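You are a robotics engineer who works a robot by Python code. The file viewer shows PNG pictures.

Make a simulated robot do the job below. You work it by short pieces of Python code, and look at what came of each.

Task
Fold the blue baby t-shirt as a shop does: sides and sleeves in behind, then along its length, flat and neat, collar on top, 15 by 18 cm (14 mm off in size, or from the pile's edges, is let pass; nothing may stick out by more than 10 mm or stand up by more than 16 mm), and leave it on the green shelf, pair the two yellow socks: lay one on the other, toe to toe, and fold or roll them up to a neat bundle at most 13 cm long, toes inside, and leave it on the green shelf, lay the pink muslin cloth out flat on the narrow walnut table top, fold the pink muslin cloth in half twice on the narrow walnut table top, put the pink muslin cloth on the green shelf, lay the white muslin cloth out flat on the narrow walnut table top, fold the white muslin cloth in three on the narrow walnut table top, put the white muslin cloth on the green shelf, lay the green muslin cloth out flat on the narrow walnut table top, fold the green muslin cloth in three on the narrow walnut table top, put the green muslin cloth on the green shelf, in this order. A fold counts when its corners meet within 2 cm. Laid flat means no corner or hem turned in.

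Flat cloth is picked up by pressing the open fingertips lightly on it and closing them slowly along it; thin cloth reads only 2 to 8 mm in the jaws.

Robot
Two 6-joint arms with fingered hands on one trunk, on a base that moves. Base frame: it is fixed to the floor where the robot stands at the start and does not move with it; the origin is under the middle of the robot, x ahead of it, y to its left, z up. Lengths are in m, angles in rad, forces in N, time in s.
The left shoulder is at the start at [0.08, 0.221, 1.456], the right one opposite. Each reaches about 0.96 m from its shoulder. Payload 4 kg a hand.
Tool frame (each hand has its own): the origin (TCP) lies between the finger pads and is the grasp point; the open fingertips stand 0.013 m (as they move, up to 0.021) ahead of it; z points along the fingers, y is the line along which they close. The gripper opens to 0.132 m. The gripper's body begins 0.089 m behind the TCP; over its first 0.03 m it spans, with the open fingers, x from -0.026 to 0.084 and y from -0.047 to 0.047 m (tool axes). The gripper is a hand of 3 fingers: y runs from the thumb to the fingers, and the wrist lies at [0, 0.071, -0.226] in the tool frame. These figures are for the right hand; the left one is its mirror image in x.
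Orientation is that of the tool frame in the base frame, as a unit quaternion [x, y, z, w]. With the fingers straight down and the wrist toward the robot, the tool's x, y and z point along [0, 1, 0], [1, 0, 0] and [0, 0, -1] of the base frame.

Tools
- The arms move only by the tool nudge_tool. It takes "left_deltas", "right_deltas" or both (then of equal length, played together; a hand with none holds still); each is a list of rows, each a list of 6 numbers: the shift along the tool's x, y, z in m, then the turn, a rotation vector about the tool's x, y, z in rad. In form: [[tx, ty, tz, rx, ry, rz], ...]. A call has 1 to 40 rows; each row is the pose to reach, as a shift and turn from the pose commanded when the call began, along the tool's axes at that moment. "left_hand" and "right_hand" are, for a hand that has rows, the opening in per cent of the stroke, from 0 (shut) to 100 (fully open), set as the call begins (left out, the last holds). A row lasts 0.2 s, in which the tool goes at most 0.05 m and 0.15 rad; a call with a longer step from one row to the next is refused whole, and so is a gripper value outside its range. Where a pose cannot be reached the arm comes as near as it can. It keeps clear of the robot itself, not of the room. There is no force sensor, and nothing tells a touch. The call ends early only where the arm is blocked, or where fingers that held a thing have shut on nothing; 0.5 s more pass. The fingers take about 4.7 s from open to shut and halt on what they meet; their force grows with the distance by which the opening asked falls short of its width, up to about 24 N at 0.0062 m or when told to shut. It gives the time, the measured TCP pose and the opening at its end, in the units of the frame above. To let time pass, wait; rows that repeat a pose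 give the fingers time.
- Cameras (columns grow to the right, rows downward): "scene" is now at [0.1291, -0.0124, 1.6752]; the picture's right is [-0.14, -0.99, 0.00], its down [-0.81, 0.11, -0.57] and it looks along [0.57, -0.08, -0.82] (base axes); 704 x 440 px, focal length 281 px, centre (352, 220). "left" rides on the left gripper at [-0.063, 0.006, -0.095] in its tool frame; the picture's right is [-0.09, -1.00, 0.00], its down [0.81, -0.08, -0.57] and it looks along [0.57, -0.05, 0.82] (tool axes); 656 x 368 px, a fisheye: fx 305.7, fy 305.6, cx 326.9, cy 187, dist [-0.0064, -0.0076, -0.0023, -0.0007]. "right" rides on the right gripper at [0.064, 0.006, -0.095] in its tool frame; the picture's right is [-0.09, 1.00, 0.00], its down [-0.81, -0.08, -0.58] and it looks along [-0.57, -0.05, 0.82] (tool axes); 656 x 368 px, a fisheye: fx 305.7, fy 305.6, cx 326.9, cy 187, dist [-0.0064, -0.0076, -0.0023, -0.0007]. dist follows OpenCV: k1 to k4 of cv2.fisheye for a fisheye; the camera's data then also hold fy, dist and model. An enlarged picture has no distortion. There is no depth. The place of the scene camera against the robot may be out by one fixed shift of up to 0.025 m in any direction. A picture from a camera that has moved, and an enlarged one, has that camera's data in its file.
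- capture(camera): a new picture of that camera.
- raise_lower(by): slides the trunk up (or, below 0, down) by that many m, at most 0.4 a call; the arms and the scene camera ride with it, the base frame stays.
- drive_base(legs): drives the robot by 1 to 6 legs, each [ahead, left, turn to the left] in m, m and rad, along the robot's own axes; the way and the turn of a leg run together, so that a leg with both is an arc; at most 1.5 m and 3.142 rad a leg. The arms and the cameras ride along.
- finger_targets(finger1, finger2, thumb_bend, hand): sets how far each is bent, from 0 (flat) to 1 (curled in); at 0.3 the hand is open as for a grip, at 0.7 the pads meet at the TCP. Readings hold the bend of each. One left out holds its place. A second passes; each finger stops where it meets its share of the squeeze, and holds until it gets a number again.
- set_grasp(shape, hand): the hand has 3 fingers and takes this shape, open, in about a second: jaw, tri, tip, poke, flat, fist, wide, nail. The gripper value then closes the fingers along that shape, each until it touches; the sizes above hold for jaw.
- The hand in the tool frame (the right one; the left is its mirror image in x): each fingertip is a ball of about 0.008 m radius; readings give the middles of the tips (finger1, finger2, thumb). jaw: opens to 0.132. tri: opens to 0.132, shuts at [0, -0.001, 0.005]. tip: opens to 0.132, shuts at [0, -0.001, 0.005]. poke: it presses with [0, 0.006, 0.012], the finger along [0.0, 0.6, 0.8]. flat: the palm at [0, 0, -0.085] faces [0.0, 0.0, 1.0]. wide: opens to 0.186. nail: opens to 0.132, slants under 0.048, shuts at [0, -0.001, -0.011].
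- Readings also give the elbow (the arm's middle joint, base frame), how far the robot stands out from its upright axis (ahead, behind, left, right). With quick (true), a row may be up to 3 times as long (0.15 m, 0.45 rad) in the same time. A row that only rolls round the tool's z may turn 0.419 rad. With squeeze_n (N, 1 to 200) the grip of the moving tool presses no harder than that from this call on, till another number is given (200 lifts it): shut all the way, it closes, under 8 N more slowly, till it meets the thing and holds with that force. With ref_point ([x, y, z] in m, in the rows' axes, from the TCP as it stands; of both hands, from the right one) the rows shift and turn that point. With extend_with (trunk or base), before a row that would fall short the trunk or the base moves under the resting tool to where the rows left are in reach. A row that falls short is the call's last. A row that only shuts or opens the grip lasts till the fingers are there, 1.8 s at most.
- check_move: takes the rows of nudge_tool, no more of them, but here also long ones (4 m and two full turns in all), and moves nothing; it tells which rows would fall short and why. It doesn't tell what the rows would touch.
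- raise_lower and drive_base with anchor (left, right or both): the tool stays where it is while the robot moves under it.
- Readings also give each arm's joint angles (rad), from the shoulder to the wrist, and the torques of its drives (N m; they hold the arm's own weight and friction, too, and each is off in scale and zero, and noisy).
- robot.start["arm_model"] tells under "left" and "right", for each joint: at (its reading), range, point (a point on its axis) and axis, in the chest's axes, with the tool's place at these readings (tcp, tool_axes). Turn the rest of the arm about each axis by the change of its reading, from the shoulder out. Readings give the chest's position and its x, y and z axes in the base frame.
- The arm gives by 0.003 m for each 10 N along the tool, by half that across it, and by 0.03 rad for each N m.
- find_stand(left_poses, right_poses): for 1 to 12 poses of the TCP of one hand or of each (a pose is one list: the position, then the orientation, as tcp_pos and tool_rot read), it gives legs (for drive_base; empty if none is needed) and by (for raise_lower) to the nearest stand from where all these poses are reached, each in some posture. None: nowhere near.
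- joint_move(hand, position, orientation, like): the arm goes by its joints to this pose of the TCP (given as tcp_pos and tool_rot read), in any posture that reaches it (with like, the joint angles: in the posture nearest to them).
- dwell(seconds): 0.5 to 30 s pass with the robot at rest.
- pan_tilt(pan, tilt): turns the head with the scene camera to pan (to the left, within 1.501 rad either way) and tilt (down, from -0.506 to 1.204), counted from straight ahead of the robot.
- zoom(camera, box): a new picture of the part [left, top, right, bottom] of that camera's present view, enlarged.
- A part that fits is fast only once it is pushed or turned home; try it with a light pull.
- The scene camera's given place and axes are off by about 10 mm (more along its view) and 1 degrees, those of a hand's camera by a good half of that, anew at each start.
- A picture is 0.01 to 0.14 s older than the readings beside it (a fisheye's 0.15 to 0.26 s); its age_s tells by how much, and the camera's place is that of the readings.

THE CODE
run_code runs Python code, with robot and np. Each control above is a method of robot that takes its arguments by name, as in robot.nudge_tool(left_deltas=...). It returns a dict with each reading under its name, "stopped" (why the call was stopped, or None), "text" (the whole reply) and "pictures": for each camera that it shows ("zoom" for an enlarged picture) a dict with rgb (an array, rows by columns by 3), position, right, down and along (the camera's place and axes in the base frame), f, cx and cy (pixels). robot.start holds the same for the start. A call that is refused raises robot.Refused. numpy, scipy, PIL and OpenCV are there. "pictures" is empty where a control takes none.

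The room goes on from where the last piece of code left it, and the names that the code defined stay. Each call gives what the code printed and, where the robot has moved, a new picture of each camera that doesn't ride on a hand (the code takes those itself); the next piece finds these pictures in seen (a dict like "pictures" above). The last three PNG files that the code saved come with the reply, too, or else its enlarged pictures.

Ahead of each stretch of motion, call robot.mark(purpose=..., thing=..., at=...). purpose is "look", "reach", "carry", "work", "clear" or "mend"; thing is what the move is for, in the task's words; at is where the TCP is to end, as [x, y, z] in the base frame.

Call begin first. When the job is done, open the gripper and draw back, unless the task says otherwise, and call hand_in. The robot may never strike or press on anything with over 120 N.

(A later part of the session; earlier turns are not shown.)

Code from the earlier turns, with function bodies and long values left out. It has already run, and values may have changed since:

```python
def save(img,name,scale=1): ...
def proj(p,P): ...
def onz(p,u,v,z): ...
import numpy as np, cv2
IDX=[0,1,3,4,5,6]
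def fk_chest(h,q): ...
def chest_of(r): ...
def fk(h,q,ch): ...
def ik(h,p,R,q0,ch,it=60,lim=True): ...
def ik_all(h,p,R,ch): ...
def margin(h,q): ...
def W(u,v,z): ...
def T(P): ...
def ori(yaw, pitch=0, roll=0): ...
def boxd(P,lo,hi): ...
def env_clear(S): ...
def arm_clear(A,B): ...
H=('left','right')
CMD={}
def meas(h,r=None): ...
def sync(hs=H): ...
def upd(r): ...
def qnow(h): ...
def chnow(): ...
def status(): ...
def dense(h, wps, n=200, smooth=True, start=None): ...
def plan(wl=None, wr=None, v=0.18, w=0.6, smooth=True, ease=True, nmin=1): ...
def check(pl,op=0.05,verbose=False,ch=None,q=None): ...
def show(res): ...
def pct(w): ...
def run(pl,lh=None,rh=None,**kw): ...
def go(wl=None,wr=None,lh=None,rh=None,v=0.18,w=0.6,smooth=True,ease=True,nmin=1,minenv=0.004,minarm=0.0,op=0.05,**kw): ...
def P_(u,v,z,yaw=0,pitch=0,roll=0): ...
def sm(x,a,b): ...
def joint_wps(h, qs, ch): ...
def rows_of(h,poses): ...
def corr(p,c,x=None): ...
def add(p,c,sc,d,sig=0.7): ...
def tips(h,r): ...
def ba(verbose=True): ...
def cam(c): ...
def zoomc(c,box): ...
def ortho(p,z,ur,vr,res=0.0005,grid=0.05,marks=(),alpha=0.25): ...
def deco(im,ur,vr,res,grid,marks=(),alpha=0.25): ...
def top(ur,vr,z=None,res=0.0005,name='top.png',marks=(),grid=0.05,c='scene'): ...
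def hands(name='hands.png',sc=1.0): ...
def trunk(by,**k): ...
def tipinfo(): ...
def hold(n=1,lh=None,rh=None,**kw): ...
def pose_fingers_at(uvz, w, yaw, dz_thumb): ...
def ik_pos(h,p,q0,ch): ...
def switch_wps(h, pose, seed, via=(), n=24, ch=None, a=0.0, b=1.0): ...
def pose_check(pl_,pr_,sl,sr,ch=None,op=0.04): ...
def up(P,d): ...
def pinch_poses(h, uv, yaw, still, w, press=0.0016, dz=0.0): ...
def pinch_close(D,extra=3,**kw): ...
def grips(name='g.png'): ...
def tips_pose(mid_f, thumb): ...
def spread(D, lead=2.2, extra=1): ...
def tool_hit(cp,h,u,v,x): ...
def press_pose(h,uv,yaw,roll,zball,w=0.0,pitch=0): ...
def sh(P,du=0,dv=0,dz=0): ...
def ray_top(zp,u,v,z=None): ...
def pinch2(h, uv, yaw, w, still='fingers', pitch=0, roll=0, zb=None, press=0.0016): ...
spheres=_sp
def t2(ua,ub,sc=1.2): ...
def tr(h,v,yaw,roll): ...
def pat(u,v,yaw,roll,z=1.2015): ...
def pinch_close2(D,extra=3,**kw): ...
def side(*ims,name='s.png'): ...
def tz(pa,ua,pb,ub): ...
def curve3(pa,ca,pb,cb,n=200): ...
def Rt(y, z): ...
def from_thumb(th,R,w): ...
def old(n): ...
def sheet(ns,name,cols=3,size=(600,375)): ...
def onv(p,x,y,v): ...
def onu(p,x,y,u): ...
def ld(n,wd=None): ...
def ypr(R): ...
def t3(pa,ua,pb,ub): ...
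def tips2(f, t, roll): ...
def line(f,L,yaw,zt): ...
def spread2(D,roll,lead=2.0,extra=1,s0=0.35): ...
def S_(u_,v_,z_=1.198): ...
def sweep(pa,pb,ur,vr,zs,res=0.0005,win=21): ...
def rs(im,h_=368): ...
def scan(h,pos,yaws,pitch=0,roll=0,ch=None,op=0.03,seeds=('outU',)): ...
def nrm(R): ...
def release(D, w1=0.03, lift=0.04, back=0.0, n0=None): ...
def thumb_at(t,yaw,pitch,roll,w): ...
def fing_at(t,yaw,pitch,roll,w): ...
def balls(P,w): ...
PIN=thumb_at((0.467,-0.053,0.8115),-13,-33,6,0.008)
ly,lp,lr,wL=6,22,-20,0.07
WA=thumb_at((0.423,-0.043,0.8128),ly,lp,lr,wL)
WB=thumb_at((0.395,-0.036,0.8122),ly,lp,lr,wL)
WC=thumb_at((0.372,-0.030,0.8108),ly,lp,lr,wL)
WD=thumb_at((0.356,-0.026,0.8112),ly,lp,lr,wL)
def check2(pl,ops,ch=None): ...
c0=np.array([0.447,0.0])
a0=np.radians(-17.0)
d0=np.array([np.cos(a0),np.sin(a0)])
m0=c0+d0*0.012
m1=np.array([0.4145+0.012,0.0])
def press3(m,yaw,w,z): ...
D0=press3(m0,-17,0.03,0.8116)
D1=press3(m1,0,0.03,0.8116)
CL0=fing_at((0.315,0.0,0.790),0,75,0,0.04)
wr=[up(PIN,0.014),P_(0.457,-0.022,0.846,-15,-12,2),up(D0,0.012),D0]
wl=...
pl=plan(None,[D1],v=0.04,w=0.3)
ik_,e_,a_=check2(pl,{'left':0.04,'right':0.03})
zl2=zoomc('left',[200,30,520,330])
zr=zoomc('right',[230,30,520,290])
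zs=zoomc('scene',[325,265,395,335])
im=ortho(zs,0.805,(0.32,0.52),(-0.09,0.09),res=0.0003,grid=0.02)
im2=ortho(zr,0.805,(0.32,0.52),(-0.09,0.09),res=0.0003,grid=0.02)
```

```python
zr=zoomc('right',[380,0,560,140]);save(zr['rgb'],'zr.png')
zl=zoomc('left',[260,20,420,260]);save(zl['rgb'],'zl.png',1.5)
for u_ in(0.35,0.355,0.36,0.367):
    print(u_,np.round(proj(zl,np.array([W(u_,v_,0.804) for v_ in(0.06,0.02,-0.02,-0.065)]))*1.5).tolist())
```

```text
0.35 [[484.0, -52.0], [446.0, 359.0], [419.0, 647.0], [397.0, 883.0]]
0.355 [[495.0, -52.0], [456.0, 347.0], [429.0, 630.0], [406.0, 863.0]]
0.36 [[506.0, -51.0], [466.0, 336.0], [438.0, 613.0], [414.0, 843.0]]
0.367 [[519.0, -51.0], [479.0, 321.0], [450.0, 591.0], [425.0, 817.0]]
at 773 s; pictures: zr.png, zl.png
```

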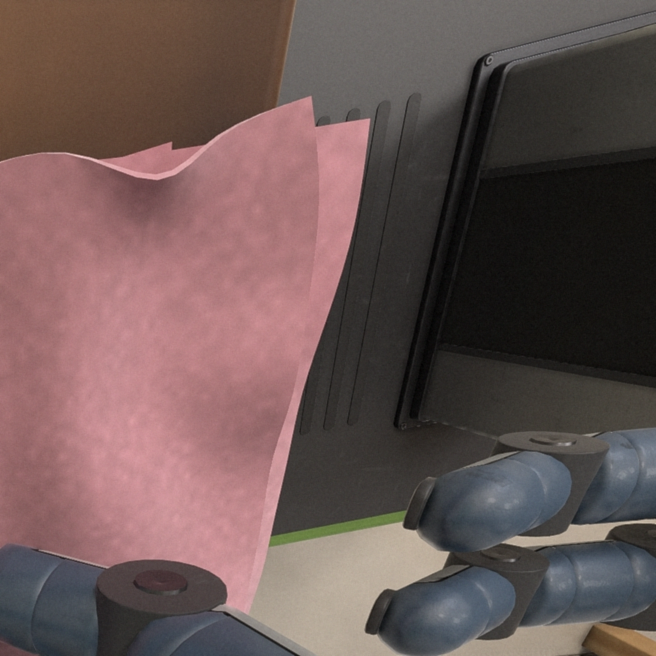

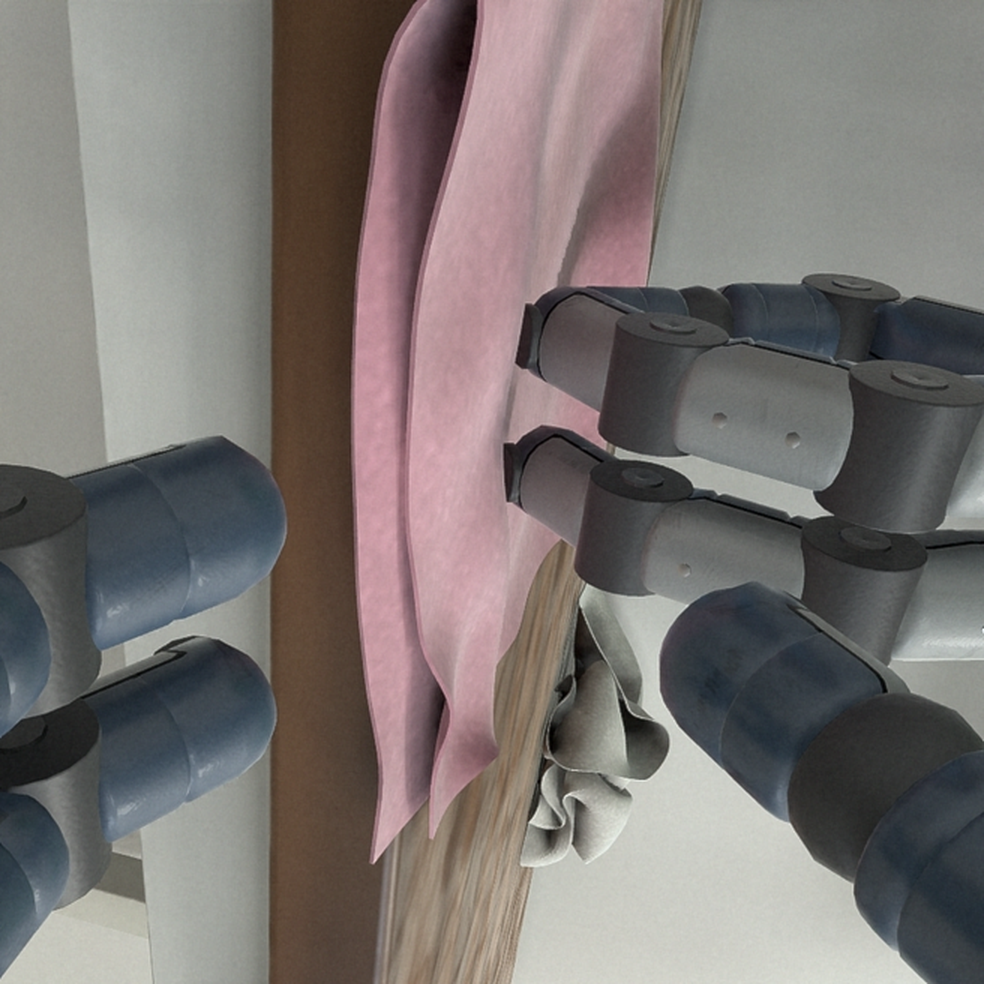

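```python
print('L2',t3(zl,(372/1.5,863/1.5),zr,(370,119)));print('L1',t3(zl,(431/1.5,838/1.5),zr,(311,97)))
print('low',T(onz(zr,(172,143),0.805)))
# edge middle: search along right-camera ray
for px in((272,560),(300,420)):
    for z_ in(0.785,0.79,0.795,0.80,0.805):
        P=onz(zr,px,z_);print(px,z_,np.round(T(P),4),np.round(proj(zl,P)*1.5))
# table edge seen by the left camera
for z_ in(0.803,0.80):
  for u_ in(0.367,0.372):print(u_,z_,np.round(proj(zl,np.array([W(u_,v_,z_) for v_ in(-0.08,-0.11)]))*1.5).tolist())
```

```text
L2 (array([ 0.3563, -0.0682,  0.7979]), 0.1)
L1 (array([ 0.3683, -0.0704,  0.8051]), 0.1)
Traceback (most recent call last):
  File "code350", line 2, in <module>
    print('low',T(onz(zr,(172,143),0.805)))
                  ~~~^^^^^^^^^^^^^^^^^^^^
TypeError: onz() missing 1 required positional argument: 'z'
at 773 s; pictures: none, as the robot has not moved
```

```python
print('low',T(onz(zr,172,143,0.805)))
for px in((272,560),(300,420)):
    for z_ in(0.785,0.79,0.795,0.80,0.805):
        P=onz(zr,*px,z_);print(px,z_,np.round(T(P),4),np.round(proj(zl,P)*1.5))
for z_ in(0.803,0.80):
  for u_ in(0.367,0.372):print(u_,z_,np.round(proj(zl,np.array([W(u_,v_,z_) for v_ in(-0.08,-0.11)]))*1.5).tolist())
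print('edge right cam',T(onz(zr,279,95,0.802)),T(onz(zr,296,10,0.802)))
```

```text
low [ 0.3843 -0.0675  0.805 ]
(272, 560) 0.785 [ 0.3461 -0.0004  0.785 ] [280. 502.]
(272, 560) 0.79 [ 0.3492 -0.0029  0.79  ] [325. 517.]
(272, 560) 0.795 [ 0.3523 -0.0053  0.795 ] [368. 531.]
(272, 560) 0.8 [ 0.3554 -0.0078  0.8   ] [409. 545.]
(272, 560) 0.805 [ 0.3585 -0.0102  0.805 ] [448. 559.]
(300, 420) 0.785 [ 0.3477 -0.0277  0.785 ] [283. 673.]
(300, 420) 0.79 [ 0.3507 -0.029   0.79  ] [323. 677.]
(300, 420) 0.795 [ 0.3537 -0.0304  0.795 ] [362. 681.]
(300, 420) 0.8 [ 0.3568 -0.0317  0.8   ] [400. 685.]
(300, 420) 0.805 [ 0.3598 -0.033   0.805 ] [436. 689.]
0.367 0.803 [[413.0, 879.0], [402.0, 989.0]]
0.372 0.803 [[421.0, 861.0], [409.0, 970.0]]
0.367 0.8 [[397.0, 875.0], [387.0, 985.0]]
0.372 0.8 [[405.0, 857.0], [395.0, 967.0]]
edge right cam [ 0.3708 -0.0711  0.802 ] [ 0.3706 -0.0785  0.802 ]
at 773 s; pictures: none, as the robot has not moved
```

```python
D2=press3(m1+np.array([-0.009,0.0]),-2.5,0.03,0.8116)
robot.mark(purpose='work',thing='pink muslin cloth',at=W(0.355,-0.01,0.803).tolist())
C0=fing_at((0.322,-0.008,0.781),2,75,0,0.04)
r=go([C0],[D2],v=0.025,w=0.2,op=0.035)
C1=fing_at((0.3555,-0.010,0.780),2,75,0,0.04);C2=fing_at((0.3565,-0.010,0.792),2,75,0,0.04)
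RH=thumb_at((0.435,-0.05,0.862),-3,-30,8,0.008)
wl=[fing_at((0.335,-0.009,0.779),2,75,0,0.04),C1,C2];wr=[up(D2,0.018),P_(0.425,-0.03,0.862,-3,-15,4),RH]
pl=plan(wl,wr,v=0.06,w=0.5);ik_,e_,a_=check2(pl,{'left':0.04,'right':0.02});assert ik_<0.002 and a_>0.005
r=run(pl,None,0.008);status();tipinfo()
zl=zoomc('left',[240,20,460,260]);zr=zoomc('right',[300,20,560,280]);side(zl['rgb'],zr['rgb'])
zs=zoomc('scene',[325,265,395,335]);im=ortho(zs,0.805,(0.32,0.52),(-0.09,0.09),res=0.0003,grid=0.02);save(im,'o.png')
```

```text
ik 0.0 mar 0.23 (0.022, 'fing', 'table', 'right', 0) (0.032, 'thumb', 'fing', 3) 10 {'left': [-1.4, -0.07, 0.93, -2.06, -1.67, -0.8], 'right': [-0.23, 0.05, 1.74, 0.01, -1.6, -2.67]}
STOPPED stopped in row 5 (right hand): the held thing left the tool; the commanded pose is now the measured one
left uvz [ 0.3521 -0.0087  0.8071] err mm [0. 0. 0.] rot err 0.0 w 0.0397 q [-1.44 -0.04  0.85 -2.04 -1.71 -0.77]
right uvz [ 0.4218 -0.0145  0.8513] err mm [0. 0. 0.] rot err 0.0 w 0.0066 q [-0.49 -0.11  1.86 -0.32 -1.3  -2.46]
clock 776.3 chest z 1.4374 stopped stopped in row 5 (right hand): the held thing left the tool; the commanded pose is now the measured one
left tips uvz [[0.3498, 0.0028, 0.7801], [0.3498, -0.0209, 0.7784], [0.3641, -0.0079, 0.8339]] bend [0.58, 0.58, 0.58] tq [1.03, 5.76, -0.37, 5.97, -0.79, -0.62, -0.05]
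right tips uvz [[0.409, -0.0262, 0.8473], [0.4109, -0.0018, 0.8484], [0.4332, -0.015, 0.8452]] bend [0.68, 0.68, 0.68] tq [-0.9, 8.22, -0.03, 8.58, -0.26, 0.27, -0.14]
at 776 s; pictures: scene, s.png, o.png
```

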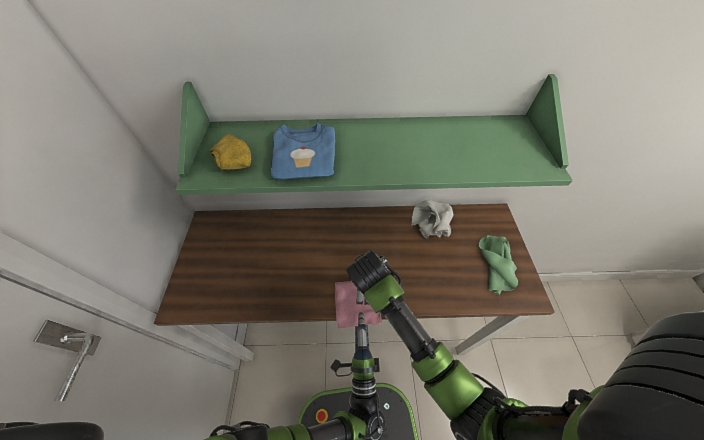

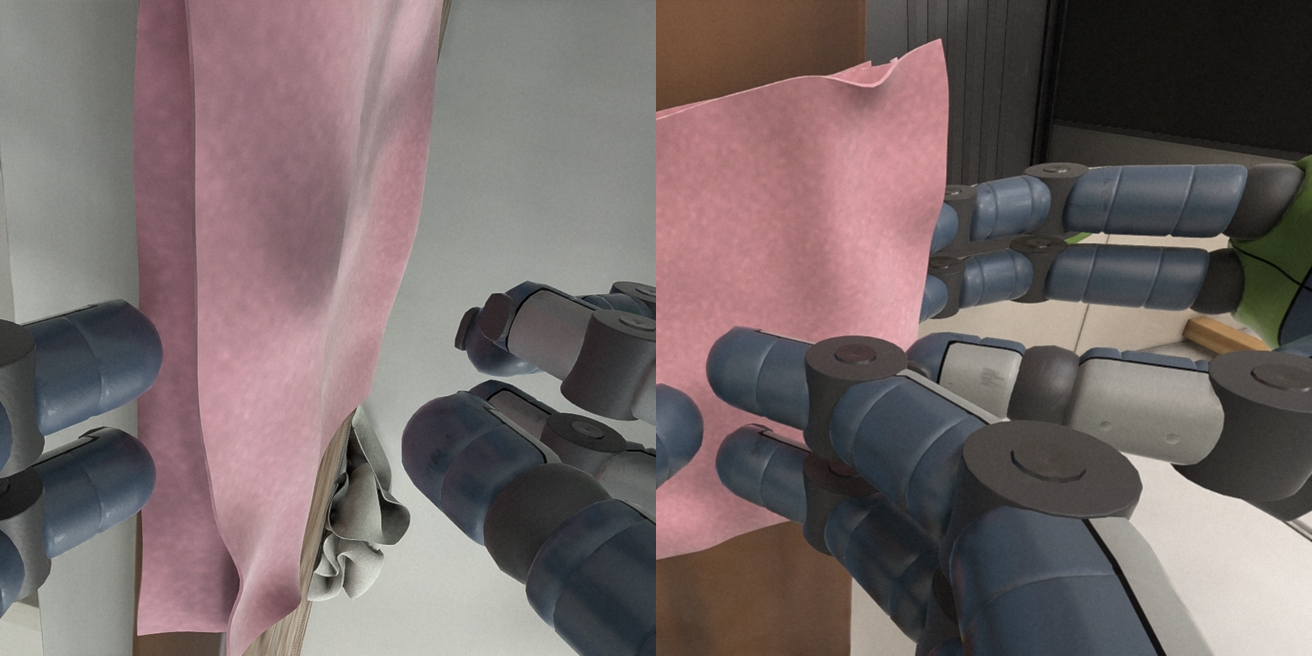

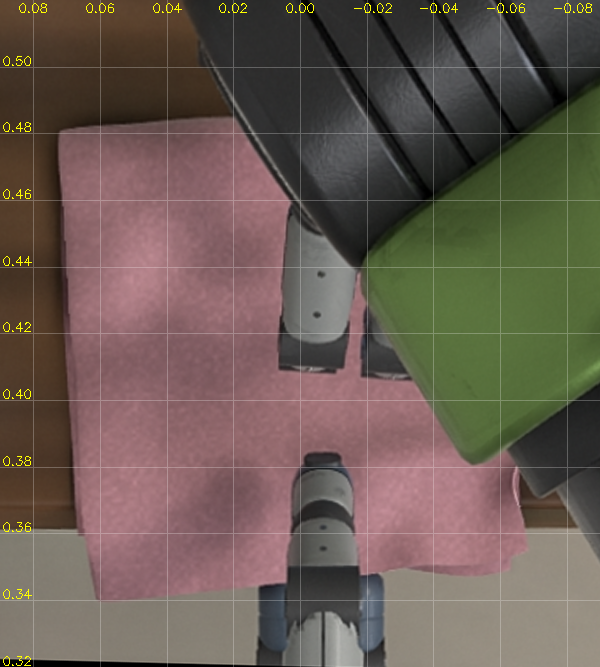

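```python
print('L2 corner',t3(zl,(138,634),zr,(242,58)))
for u_ in(0.345,0.35,0.355,0.36,0.365):
    for z_ in(0.775,0.78,0.785,0.79):
        print(u_,z_,np.round(proj(zl,np.array([W(u_,v_,z_) for v_ in(0.02,-0.01,-0.04)]))).tolist())
z6=zoomc('right',[400,30,520,200]);save(z6['rgb'],'z6.png',1.3)
```

```text
L2 corner (array([ 0.3541, -0.066 ,  0.7823]), 0.8)
0.345 0.775 [[73.0, 241.0], [79.0, 429.0], [84.0, 567.0]]
0.345 0.78 [[107.0, 248.0], [108.0, 436.0], [109.0, 574.0]]
0.345 0.785 [[142.0, 256.0], [138.0, 443.0], [135.0, 581.0]]
0.345 0.79 [[177.0, 263.0], [168.0, 451.0], [161.0, 589.0]]
0.35 0.775 [[90.0, 232.0], [93.0, 414.0], [96.0, 550.0]]
0.35 0.78 [[123.0, 238.0], [121.0, 421.0], [121.0, 557.0]]
0.35 0.785 [[156.0, 245.0], [150.0, 428.0], [145.0, 564.0]]
0.35 0.79 [[190.0, 252.0], [179.0, 435.0], [170.0, 571.0]]
0.355 0.775 [[105.0, 223.0], [106.0, 400.0], [107.0, 534.0]]
0.355 0.78 [[137.0, 229.0], [134.0, 407.0], [131.0, 541.0]]
0.355 0.785 [[169.0, 236.0], [161.0, 414.0], [155.0, 547.0]]
0.355 0.79 [[202.0, 243.0], [189.0, 421.0], [180.0, 554.0]]
0.36 0.775 [[119.0, 215.0], [119.0, 388.0], [118.0, 519.0]]
0.36 0.78 [[150.0, 221.0], [145.0, 394.0], [141.0, 525.0]]
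0.36 0.785 [[181.0, 227.0], [172.0, 400.0], [165.0, 532.0]]
0.36 0.79 [[212.0, 233.0], [199.0, 407.0], [189.0, 538.0]]
0.365 0.775 [[132.0, 207.0], [130.0, 376.0], [128.0, 505.0]]
0.365 0.78 [[162.0, 213.0], [156.0, 382.0], [151.0, 511.0]]
0.365 0.785 [[192.0, 219.0], [182.0, 388.0], [174.0, 517.0]]
0.365 0.79 [[222.0, 225.0], [208.0, 394.0], [197.0, 523.0]]
at 776 s; pictures: z6.png
```

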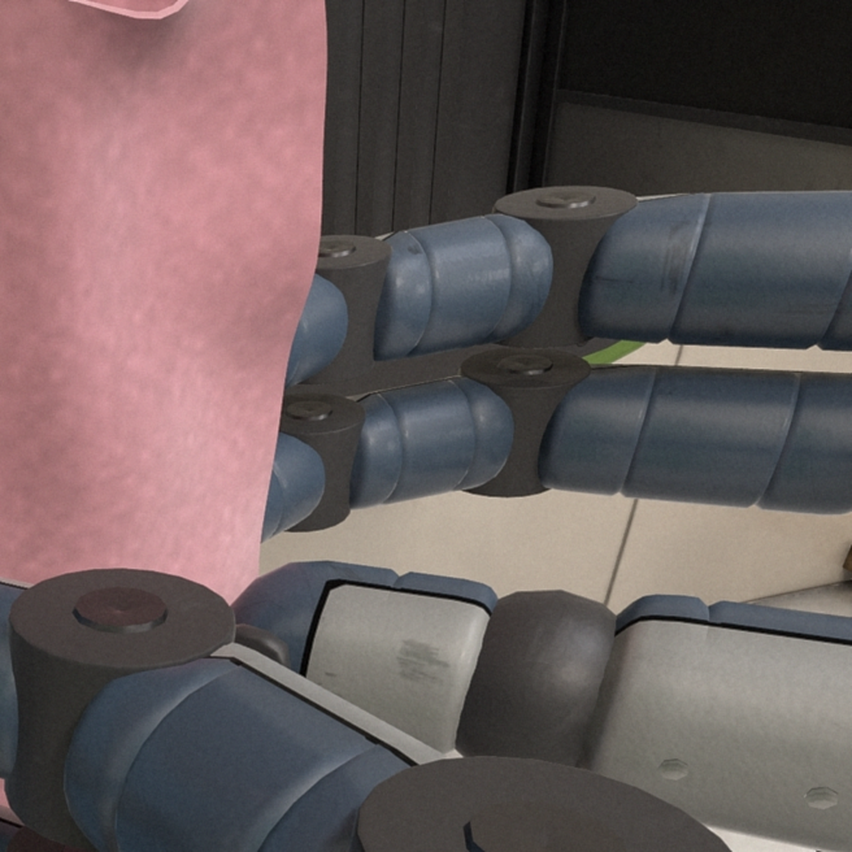

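```python
wl=[fing_at((0.348,-0.010,0.769),2,75,0,0.04),fing_at((0.3565,-0.010,0.768),2,75,0,0.04),fing_at((0.3568,-0.010,0.782),2,75,0,0.04),fing_at((0.3565,-0.010,0.794),2,75,0,0.04)]
wr=[P_(0.425,-0.028,0.860,-3,-14,4),P_(0.426,-0.038,0.866,-3,-22,6),RH,RH]
pl=plan(wl,wr,v=0.04,w=0.4);ik_,e_,a_=check2(pl,{'left':0.04,'right':0.01});assert ik_<0.002 and a_>0.005
r=run(pl);status();tipinfo()
zl=zoomc('left',[240,20,460,260]);zr=zoomc('right',[300,20,560,280]);side(zl['rgb'],zr['rgb'])
zs=zoomc('scene',[325,265,395,335]);im=ortho(zs,0.805,(0.32,0.52),(-0.09,0.09),res=0.0003,grid=0.02);save(im,'o.png')
```

```text
ik 0.0 mar 0.27 (0.023, 'fing', 'table', 'left', 6) (0.04, 'thumb', 'fing', 0) 10 {'left': [-1.4, -0.07, 0.95, -2.06, -1.66, -0.81], 'right': [-0.23, 0.05, 1.74, 0.01, -1.6, -2.67]}
left uvz [ 0.3589 -0.0089  0.8225] err mm [-0.2  0.2 -0.3] rot err 0.005 w 0.0397 q [-1.41 -0.07  0.96 -2.05 -1.67 -0.82]
right uvz [ 0.426  -0.0498  0.8723] err mm [0.2 0.1 0.3] rot err 0.005 w 0.0074 q [-0.24  0.04  1.75  0.   -1.6  -2.67]
clock 778.8 chest z 1.4374 stopped None
left tips uvz [[0.3564, 0.0024, 0.7954], [0.3567, -0.0214, 0.7939], [0.3709, -0.0077, 0.8493]] bend [0.58, 0.58, 0.58] tq [0.61, 5.12, -0.35, 6.46, -0.89, -0.56, -0.14]
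right tips uvz [[0.4123, -0.0595, 0.8729], [0.4146, -0.0364, 0.8755], [0.4352, -0.0499, 0.8626]] bend [0.68, 0.68, 0.68] tq [-1.67, 11.3, -0.14, 8.72, -0.11, -0.03, -0.05]
at 779 s; pictures: scene, s.png, o.png
```

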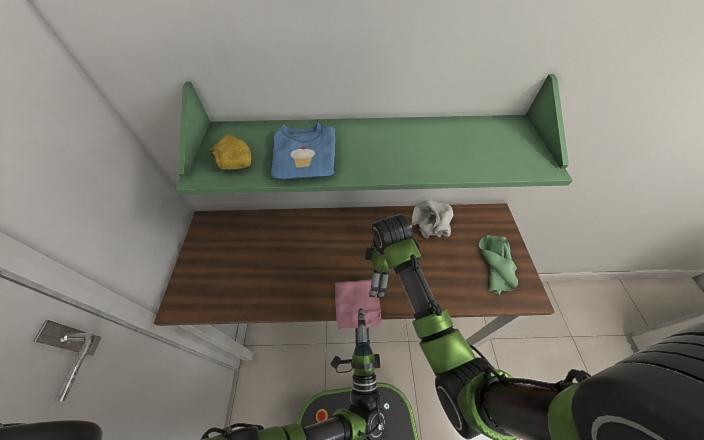

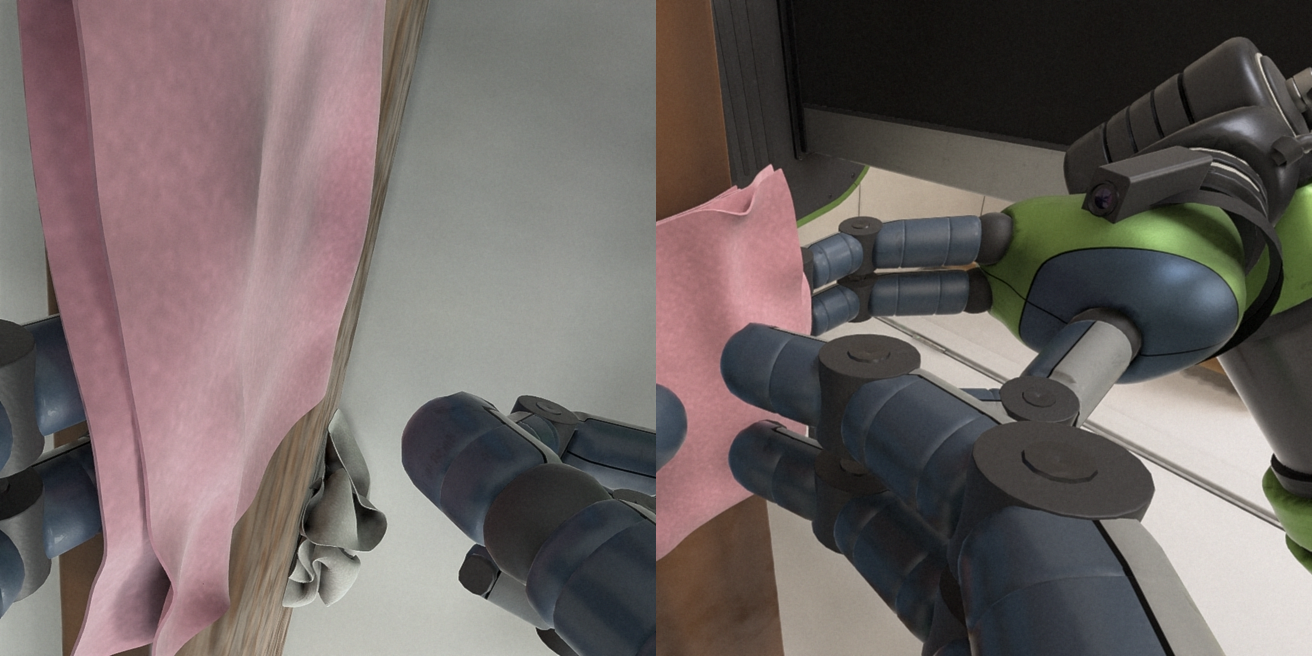

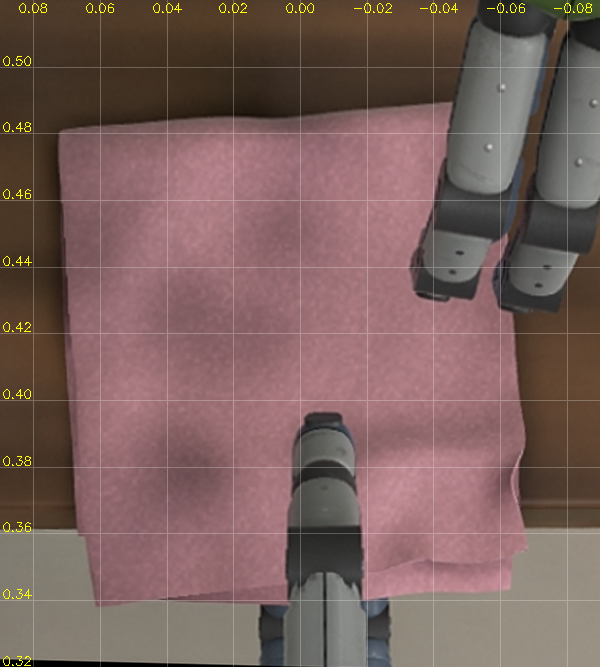

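```python
A=fing_at((0.3565,-0.010,0.794),2,75,0,0.04);B=fing_at((0.3565,-0.010,0.797),2,75,0,-0.004)
r=pinch_close({'left':(A,B)},extra=3);tipinfo()
G0=CMD['left'];g=T(G0[0]);print(g)
G1=P_(g[0]+0.004,g[1],g[2]+0.024,2,68,0);G2=P_(g[0]+0.018,g[1]+0.0005,g[2]+0.032,2,60,0);G3=P_(g[0]+0.028,g[1]+0.001,g[2]+0.022,1,56,0)
robot.mark(purpose='work',thing='pink muslin cloth',at=G3[0].tolist())
pl=plan([G1,G2,G3],None,v=0.035,w=0.3);ik_,e_,a_=check2(pl,{'left':0.0,'right':0.01});assert ik_<0.002 and a_>0.005 and e_>0.003
r=run(pl);status();tipinfo()
zl=zoomc('left',[240,20,520,280]);zr=zoomc('right',[200,20,560,320]);side(zl['rgb'],zr['rgb'])
zs=zoomc('scene',[325,265,395,335]);im=ortho(zs,0.805,(0.32,0.52),(-0.09,0.09),res=0.0003,grid=0.02);save(im,'o.png')
```

```text
left tips uvz [[0.3572, 0.0023, 0.7985], [0.3577, -0.0219, 0.7983], [0.36, -0.0094, 0.8091]] bend [0.71, 0.71, 0.7] tq [0.59, 5.54, -0.21, 5.33, -0.46, -0.31, -0.06]
right tips uvz [[0.4121, -0.0594, 0.8729], [0.4145, -0.0363, 0.8755], [0.4351, -0.0498, 0.8626]] bend [0.68, 0.68, 0.68] tq [-1.24, 11.42, 0.03, 8.22, -0.03, 0.02, -0.09]
[ 0.3534 -0.0098  0.8046]
ik 0.0 mar 0.3 (0.007, 'fing', 'table', 'left', 9) (0.033, 'thumb', 'fing', 9) 10 {'left': [-1.28, -0.21, 1.38, -1.83, -1.26, -1.09]}
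left uvz [ 0.3811 -0.0085  0.827 ] err mm [-0.3  0.3  0.4] rot err 0.004 w 0.0 q [-1.29 -0.21  1.38 -1.83 -1.27 -1.09]
right uvz [ 0.426  -0.0496  0.8723] err mm [0.2 0.3 0.3] rot err 0.005 w 0.0074 q [-0.24  0.04  1.76  0.   -1.6  -2.67]
clock 783.7 chest z 1.4374 stopped None
left tips uvz [[0.3829, 0.0033, 0.8197], [0.383, -0.0209, 0.8191], [0.3888, -0.0085, 0.8286]] bend [0.71, 0.71, 0.7] tq [1.3, 4.6, -0.27, 7.57, -0.83, -0.36, -0.13]
right tips uvz [[0.4122, -0.0593, 0.8729], [0.4146, -0.0362, 0.8755], [0.4352, -0.0497, 0.8626]] bend [0.68, 0.68, 0.68] tq [-0.99, 11.01, -0.49, 8.91, 0.03, -0.05, -0.02]
at 784 s; pictures: scene, s.png, o.png
```

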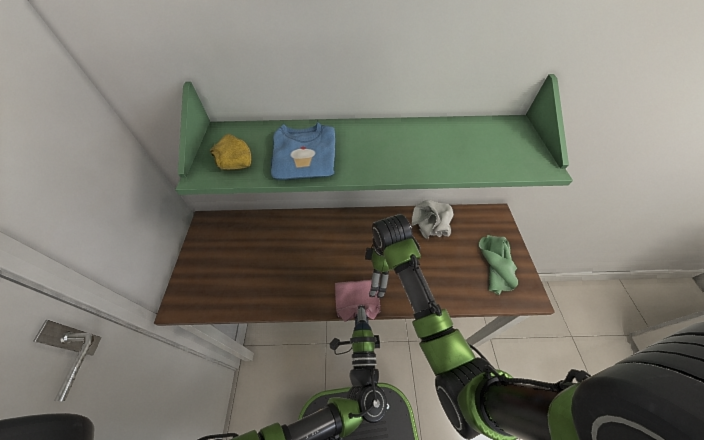

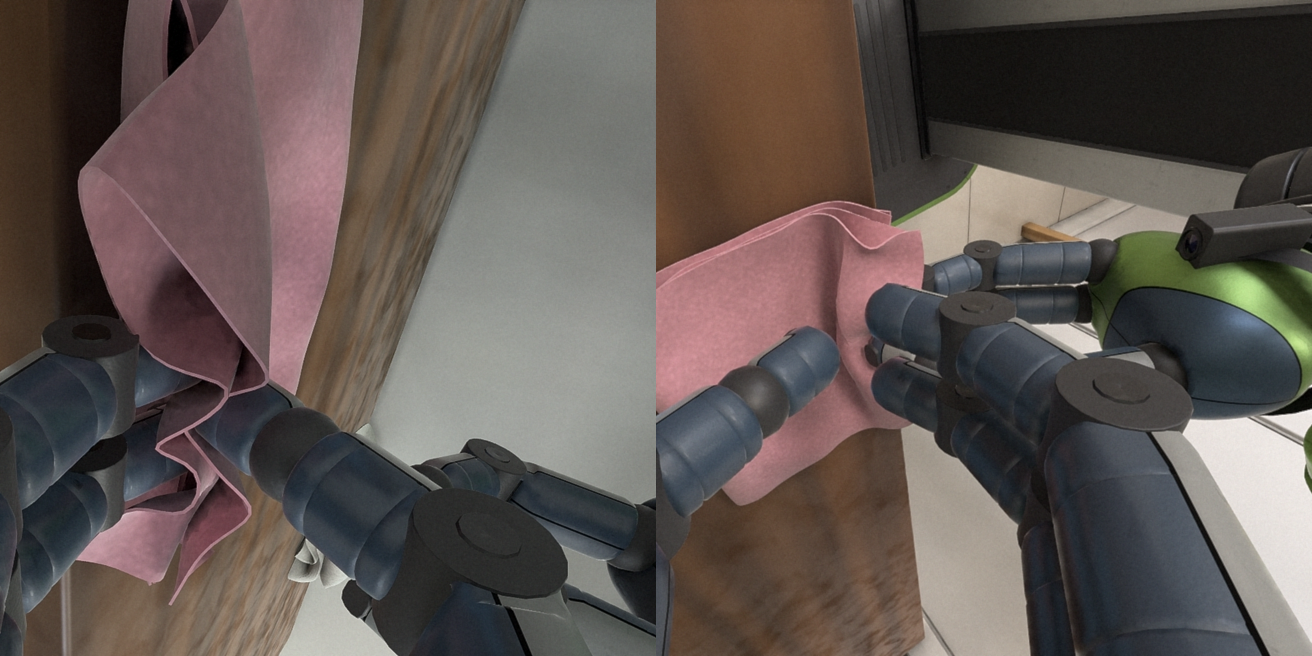

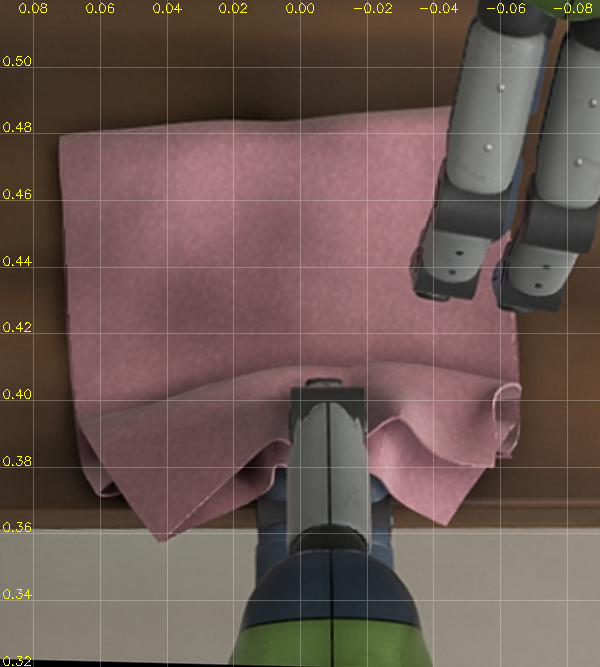

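```python
z1=zoomc('left',[250,90,380,250]);save(z1['rgb'],'z1.png',1.5)
z2=zoomc('left',[240,0,400,130]);save(z2['rgb'],'z2.png',1.2)
z3=zoomc('right',[270,100,400,250]);save(z3['rgb'],'z3.png',1.4)
```

```text
at 784 s; pictures: z1.png, z2.png, z3.png
```

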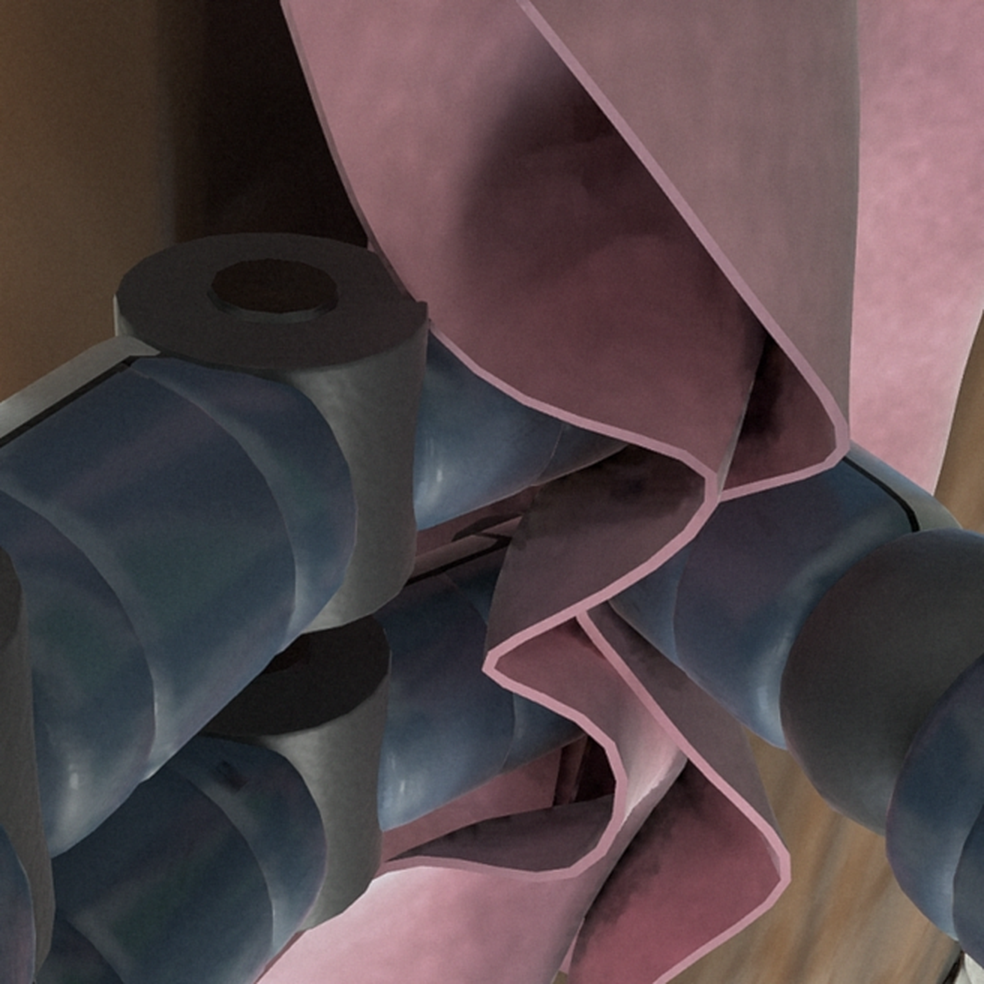

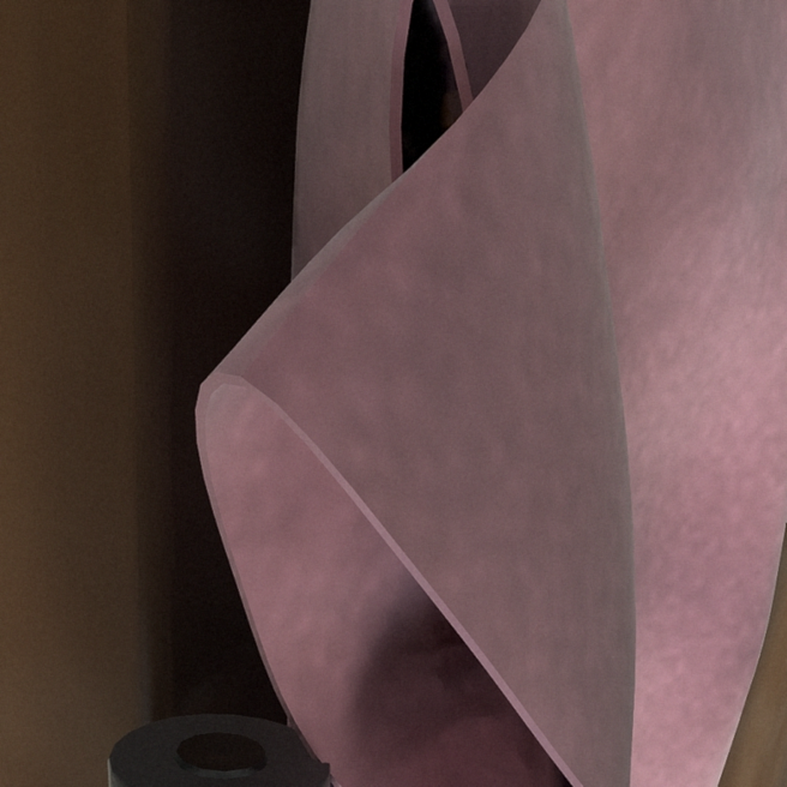

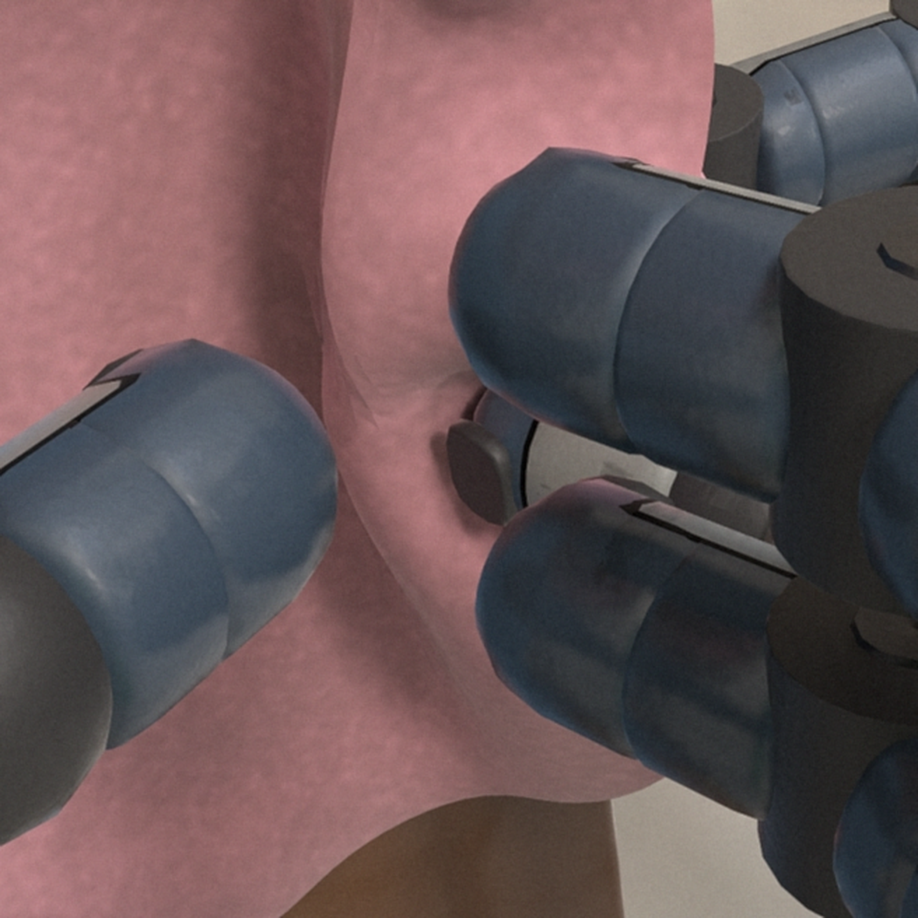

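```python
RP=P_(0.47,-0.185,0.865,-15,0,18)
robot.mark(purpose='work',thing='pink muslin cloth',at=W(0.57,-0.002,0.878).tolist())
wl=[P_(0.378,-0.008,0.858,1,54,0),P_(0.405,-0.007,0.897,2,42,0),P_(0.455,-0.005,0.925,3,24,0),P_(0.515,-0.003,0.923,3,10,0)]
wr=[P_(0.44,-0.09,0.878,-6,-24,12),P_(0.46,-0.16,0.872,-12,-8,17),RP,RP]
pl=plan(wl,wr,v=0.09,w=0.45);ik_,e_,a_=check2(pl,{'left':0.0,'right':0.01});assert ik_<0.002 and a_>0.005 and e_>0.003
r=run(pl);status()
a,b=hands(sc=1.2)
zs=zoomc('scene',[320,245,400,335]);im=ortho(zs,0.805,(0.32,0.60),(-0.09,0.09),res=0.0004,grid=0.02);save(im,'o.png')
```

```text
ik 0.0 mar 0.12 (0.01, 'fing', 'table', 'left', 0) (0.038, 'thumb', 'fing', 0) 16 {'left': [-0.7, 0.13, 1.74, -0.52, -1.15, -2.46], 'right': [0.2, -0.21, 1.96, 0.15, -1.09, -2.88]}
left uvz [ 0.5146 -0.0029  0.923 ] err mm [-0.4  0.1  0. ] rot err 0.002 w 0.0 q [-0.7   0.12  1.75 -0.52 -1.16 -2.46]
right uvz [ 0.4704 -0.1854  0.8646] err mm [ 0.4 -0.4 -0.4] rot err 0.001 w 0.0074 q [ 0.2  -0.22  1.97  0.15 -1.09 -2.88]
clock 787.5 chest z 1.4374 stopped None
at 788 s; pictures: scene, hands.png, o.png
```

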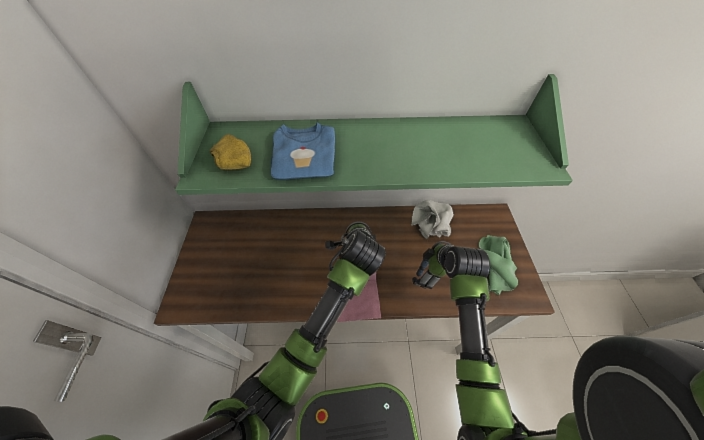

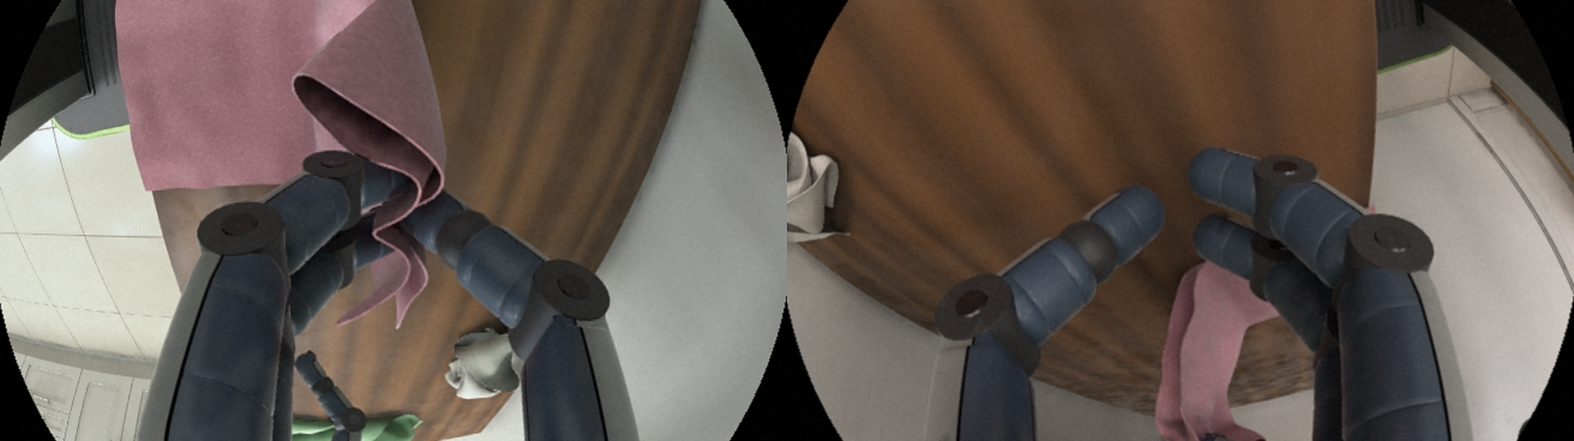

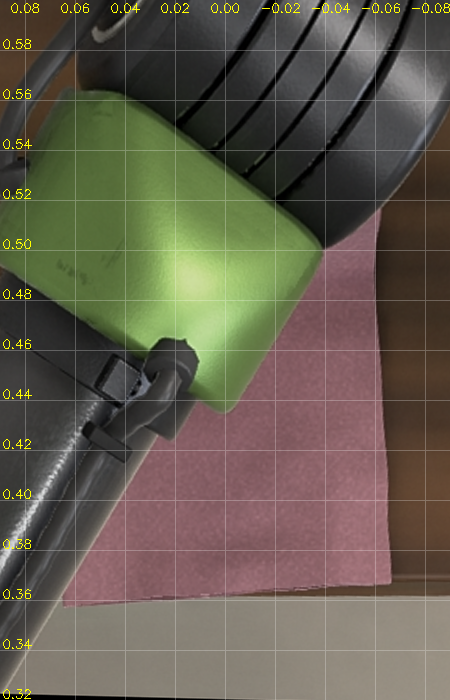

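```python
wl=[P_(0.57,-0.002,0.898,2,5,0),P_(0.622,-0.001,0.858,1,0,0)]
pl=plan(wl,None,v=0.08,w=0.45);ik_,e_,a_=check2(pl,{'left':0.0,'right':0.01});assert ik_<0.002 and a_>0.005 and e_>0.003
r=run(pl);status()
a,b=hands(sc=1.2)
zs=zoomc('scene',[320,235,400,335]);im=ortho(zs,0.805,(0.34,0.64),(-0.09,0.09),res=0.0004,grid=0.02);save(im,'o.png')
```

```text
ik 0.0 mar 0.42 (0.017, 'wrist', 'shelf', 'left', 6) (0.129, 'wrist', 'wrist', 0) 10 {'left': [-0.54, 0.48, 1.09, -0.35, -0.95, -2.58]}
left uvz [ 0.6217 -0.001   0.8584] err mm [-0.3  0.   0.4] rot err 0.007 w 0.0 q [-0.55  0.46  1.12 -0.36 -0.96 -2.57]
right uvz [ 0.4704 -0.1855  0.8645] err mm [ 0.4 -0.5 -0.5] rot err 0.001 w 0.0074 q [ 0.2  -0.22  1.97  0.15 -1.09 -2.88]
clock 793.8 chest z 1.4374 stopped None
at 794 s; pictures: scene, hands.png, o.png
```

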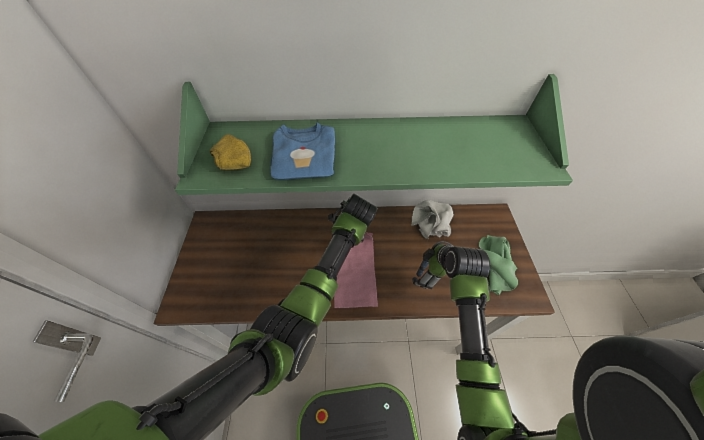

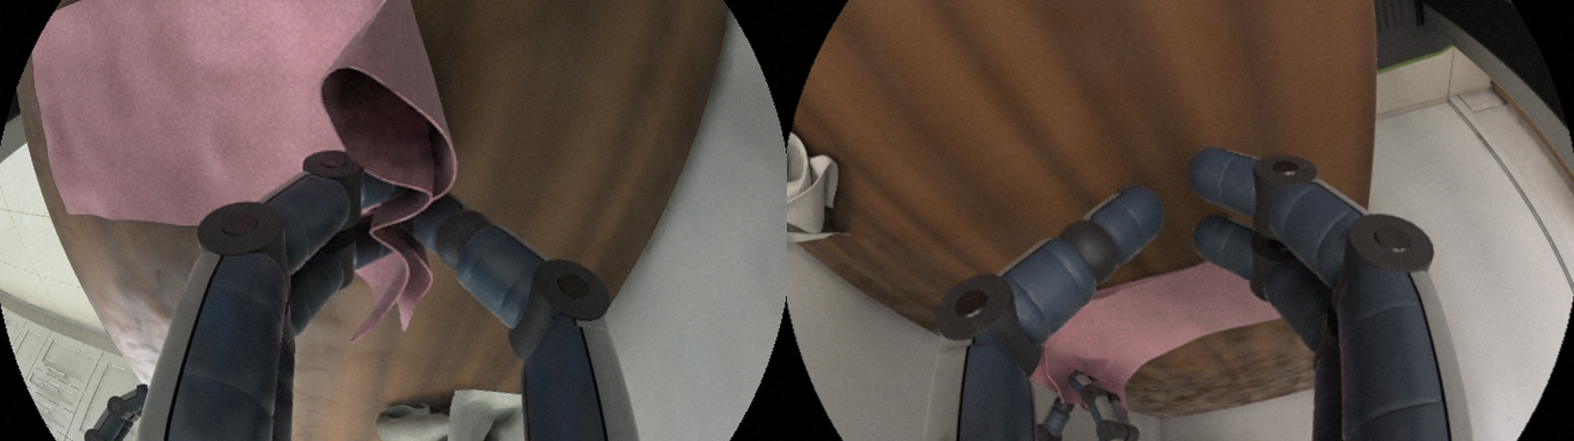

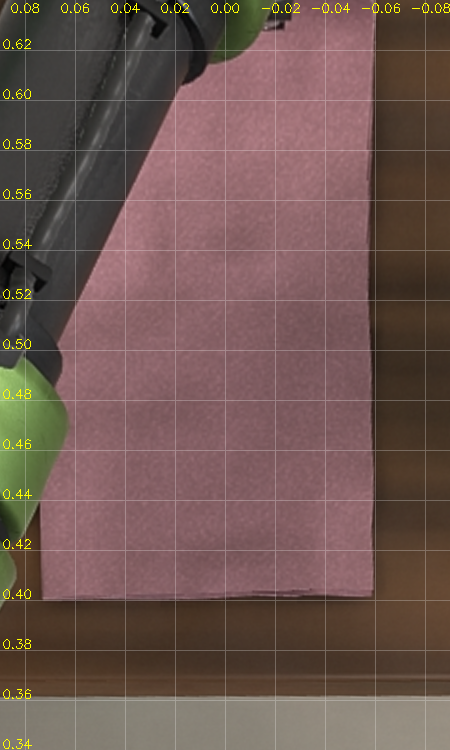

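```python
GE=P_(0.420,-0.001,0.830,1,55,0)
robot.mark(purpose='work',thing='pink muslin cloth',at=GE[0].tolist())
wl=[P_(0.595,-0.001,0.888,1,4,0),P_(0.533,-0.001,0.912,2,14,0),P_(0.475,-0.001,0.893,1,32,0),P_(0.437,-0.001,0.858,1,48,0),GE]
pl=plan(wl,None,v=0.09,w=0.45);ik_,e_,a_=check2(pl,{'left':0.0,'right':0.01});assert ik_<0.002 and a_>0.005 and e_>0.003
r=run(pl);status();tipinfo()
zl=zoomc('left',[240,0,520,280]);zr=zoomc('right',[280,180,560,368]);side(zl['rgb'],zr['rgb'])
zs=zoomc('scene',[325,255,395,325]);im=ortho(zs,0.805,(0.36,0.56),(-0.09,0.09),res=0.0003,grid=0.02);save(im,'o.png')
```

```text
ik 0.0 mar 0.42 (0.006, 'fing', 'table', 'left', 16) (0.13, 'wrist', 'wrist', 6) 17 {'left': [-1.13, -0.2, 1.39, -1.87, -1.11, -1.08]}
left uvz [ 0.4196 -0.0005  0.8306] err mm [-0.4  0.5  0.6] rot err 0.003 w 0.0 q [-1.14 -0.2   1.4  -1.87 -1.12 -1.09]
right uvz [ 0.4702 -0.1855  0.865 ] err mm [ 0.2 -0.5  0. ] rot err 0.001 w 0.0074 q [ 0.2  -0.22  1.97  0.15 -1.09 -2.88]
clock 797.7 chest z 1.4374 stopped None
left tips uvz [[0.4222, 0.0111, 0.8228], [0.4214, -0.0129, 0.8227], [0.4265, -0.0005, 0.8317]] bend [0.71, 0.71, 0.7] tq [0.98, 5.2, -0.32, 7.8, -0.88, -0.46, -0.07]
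right tips uvz [[0.4561, -0.1913, 0.858], [0.4616, -0.1698, 0.8652], [0.4827, -0.1874, 0.8604]] bend [0.68, 0.68, 0.68] tq [-1.13, 5.87, -0.04, 9.25, 0.19, 0.41, -0.06]
at 799 s; pictures: scene, s.png, o.png
```

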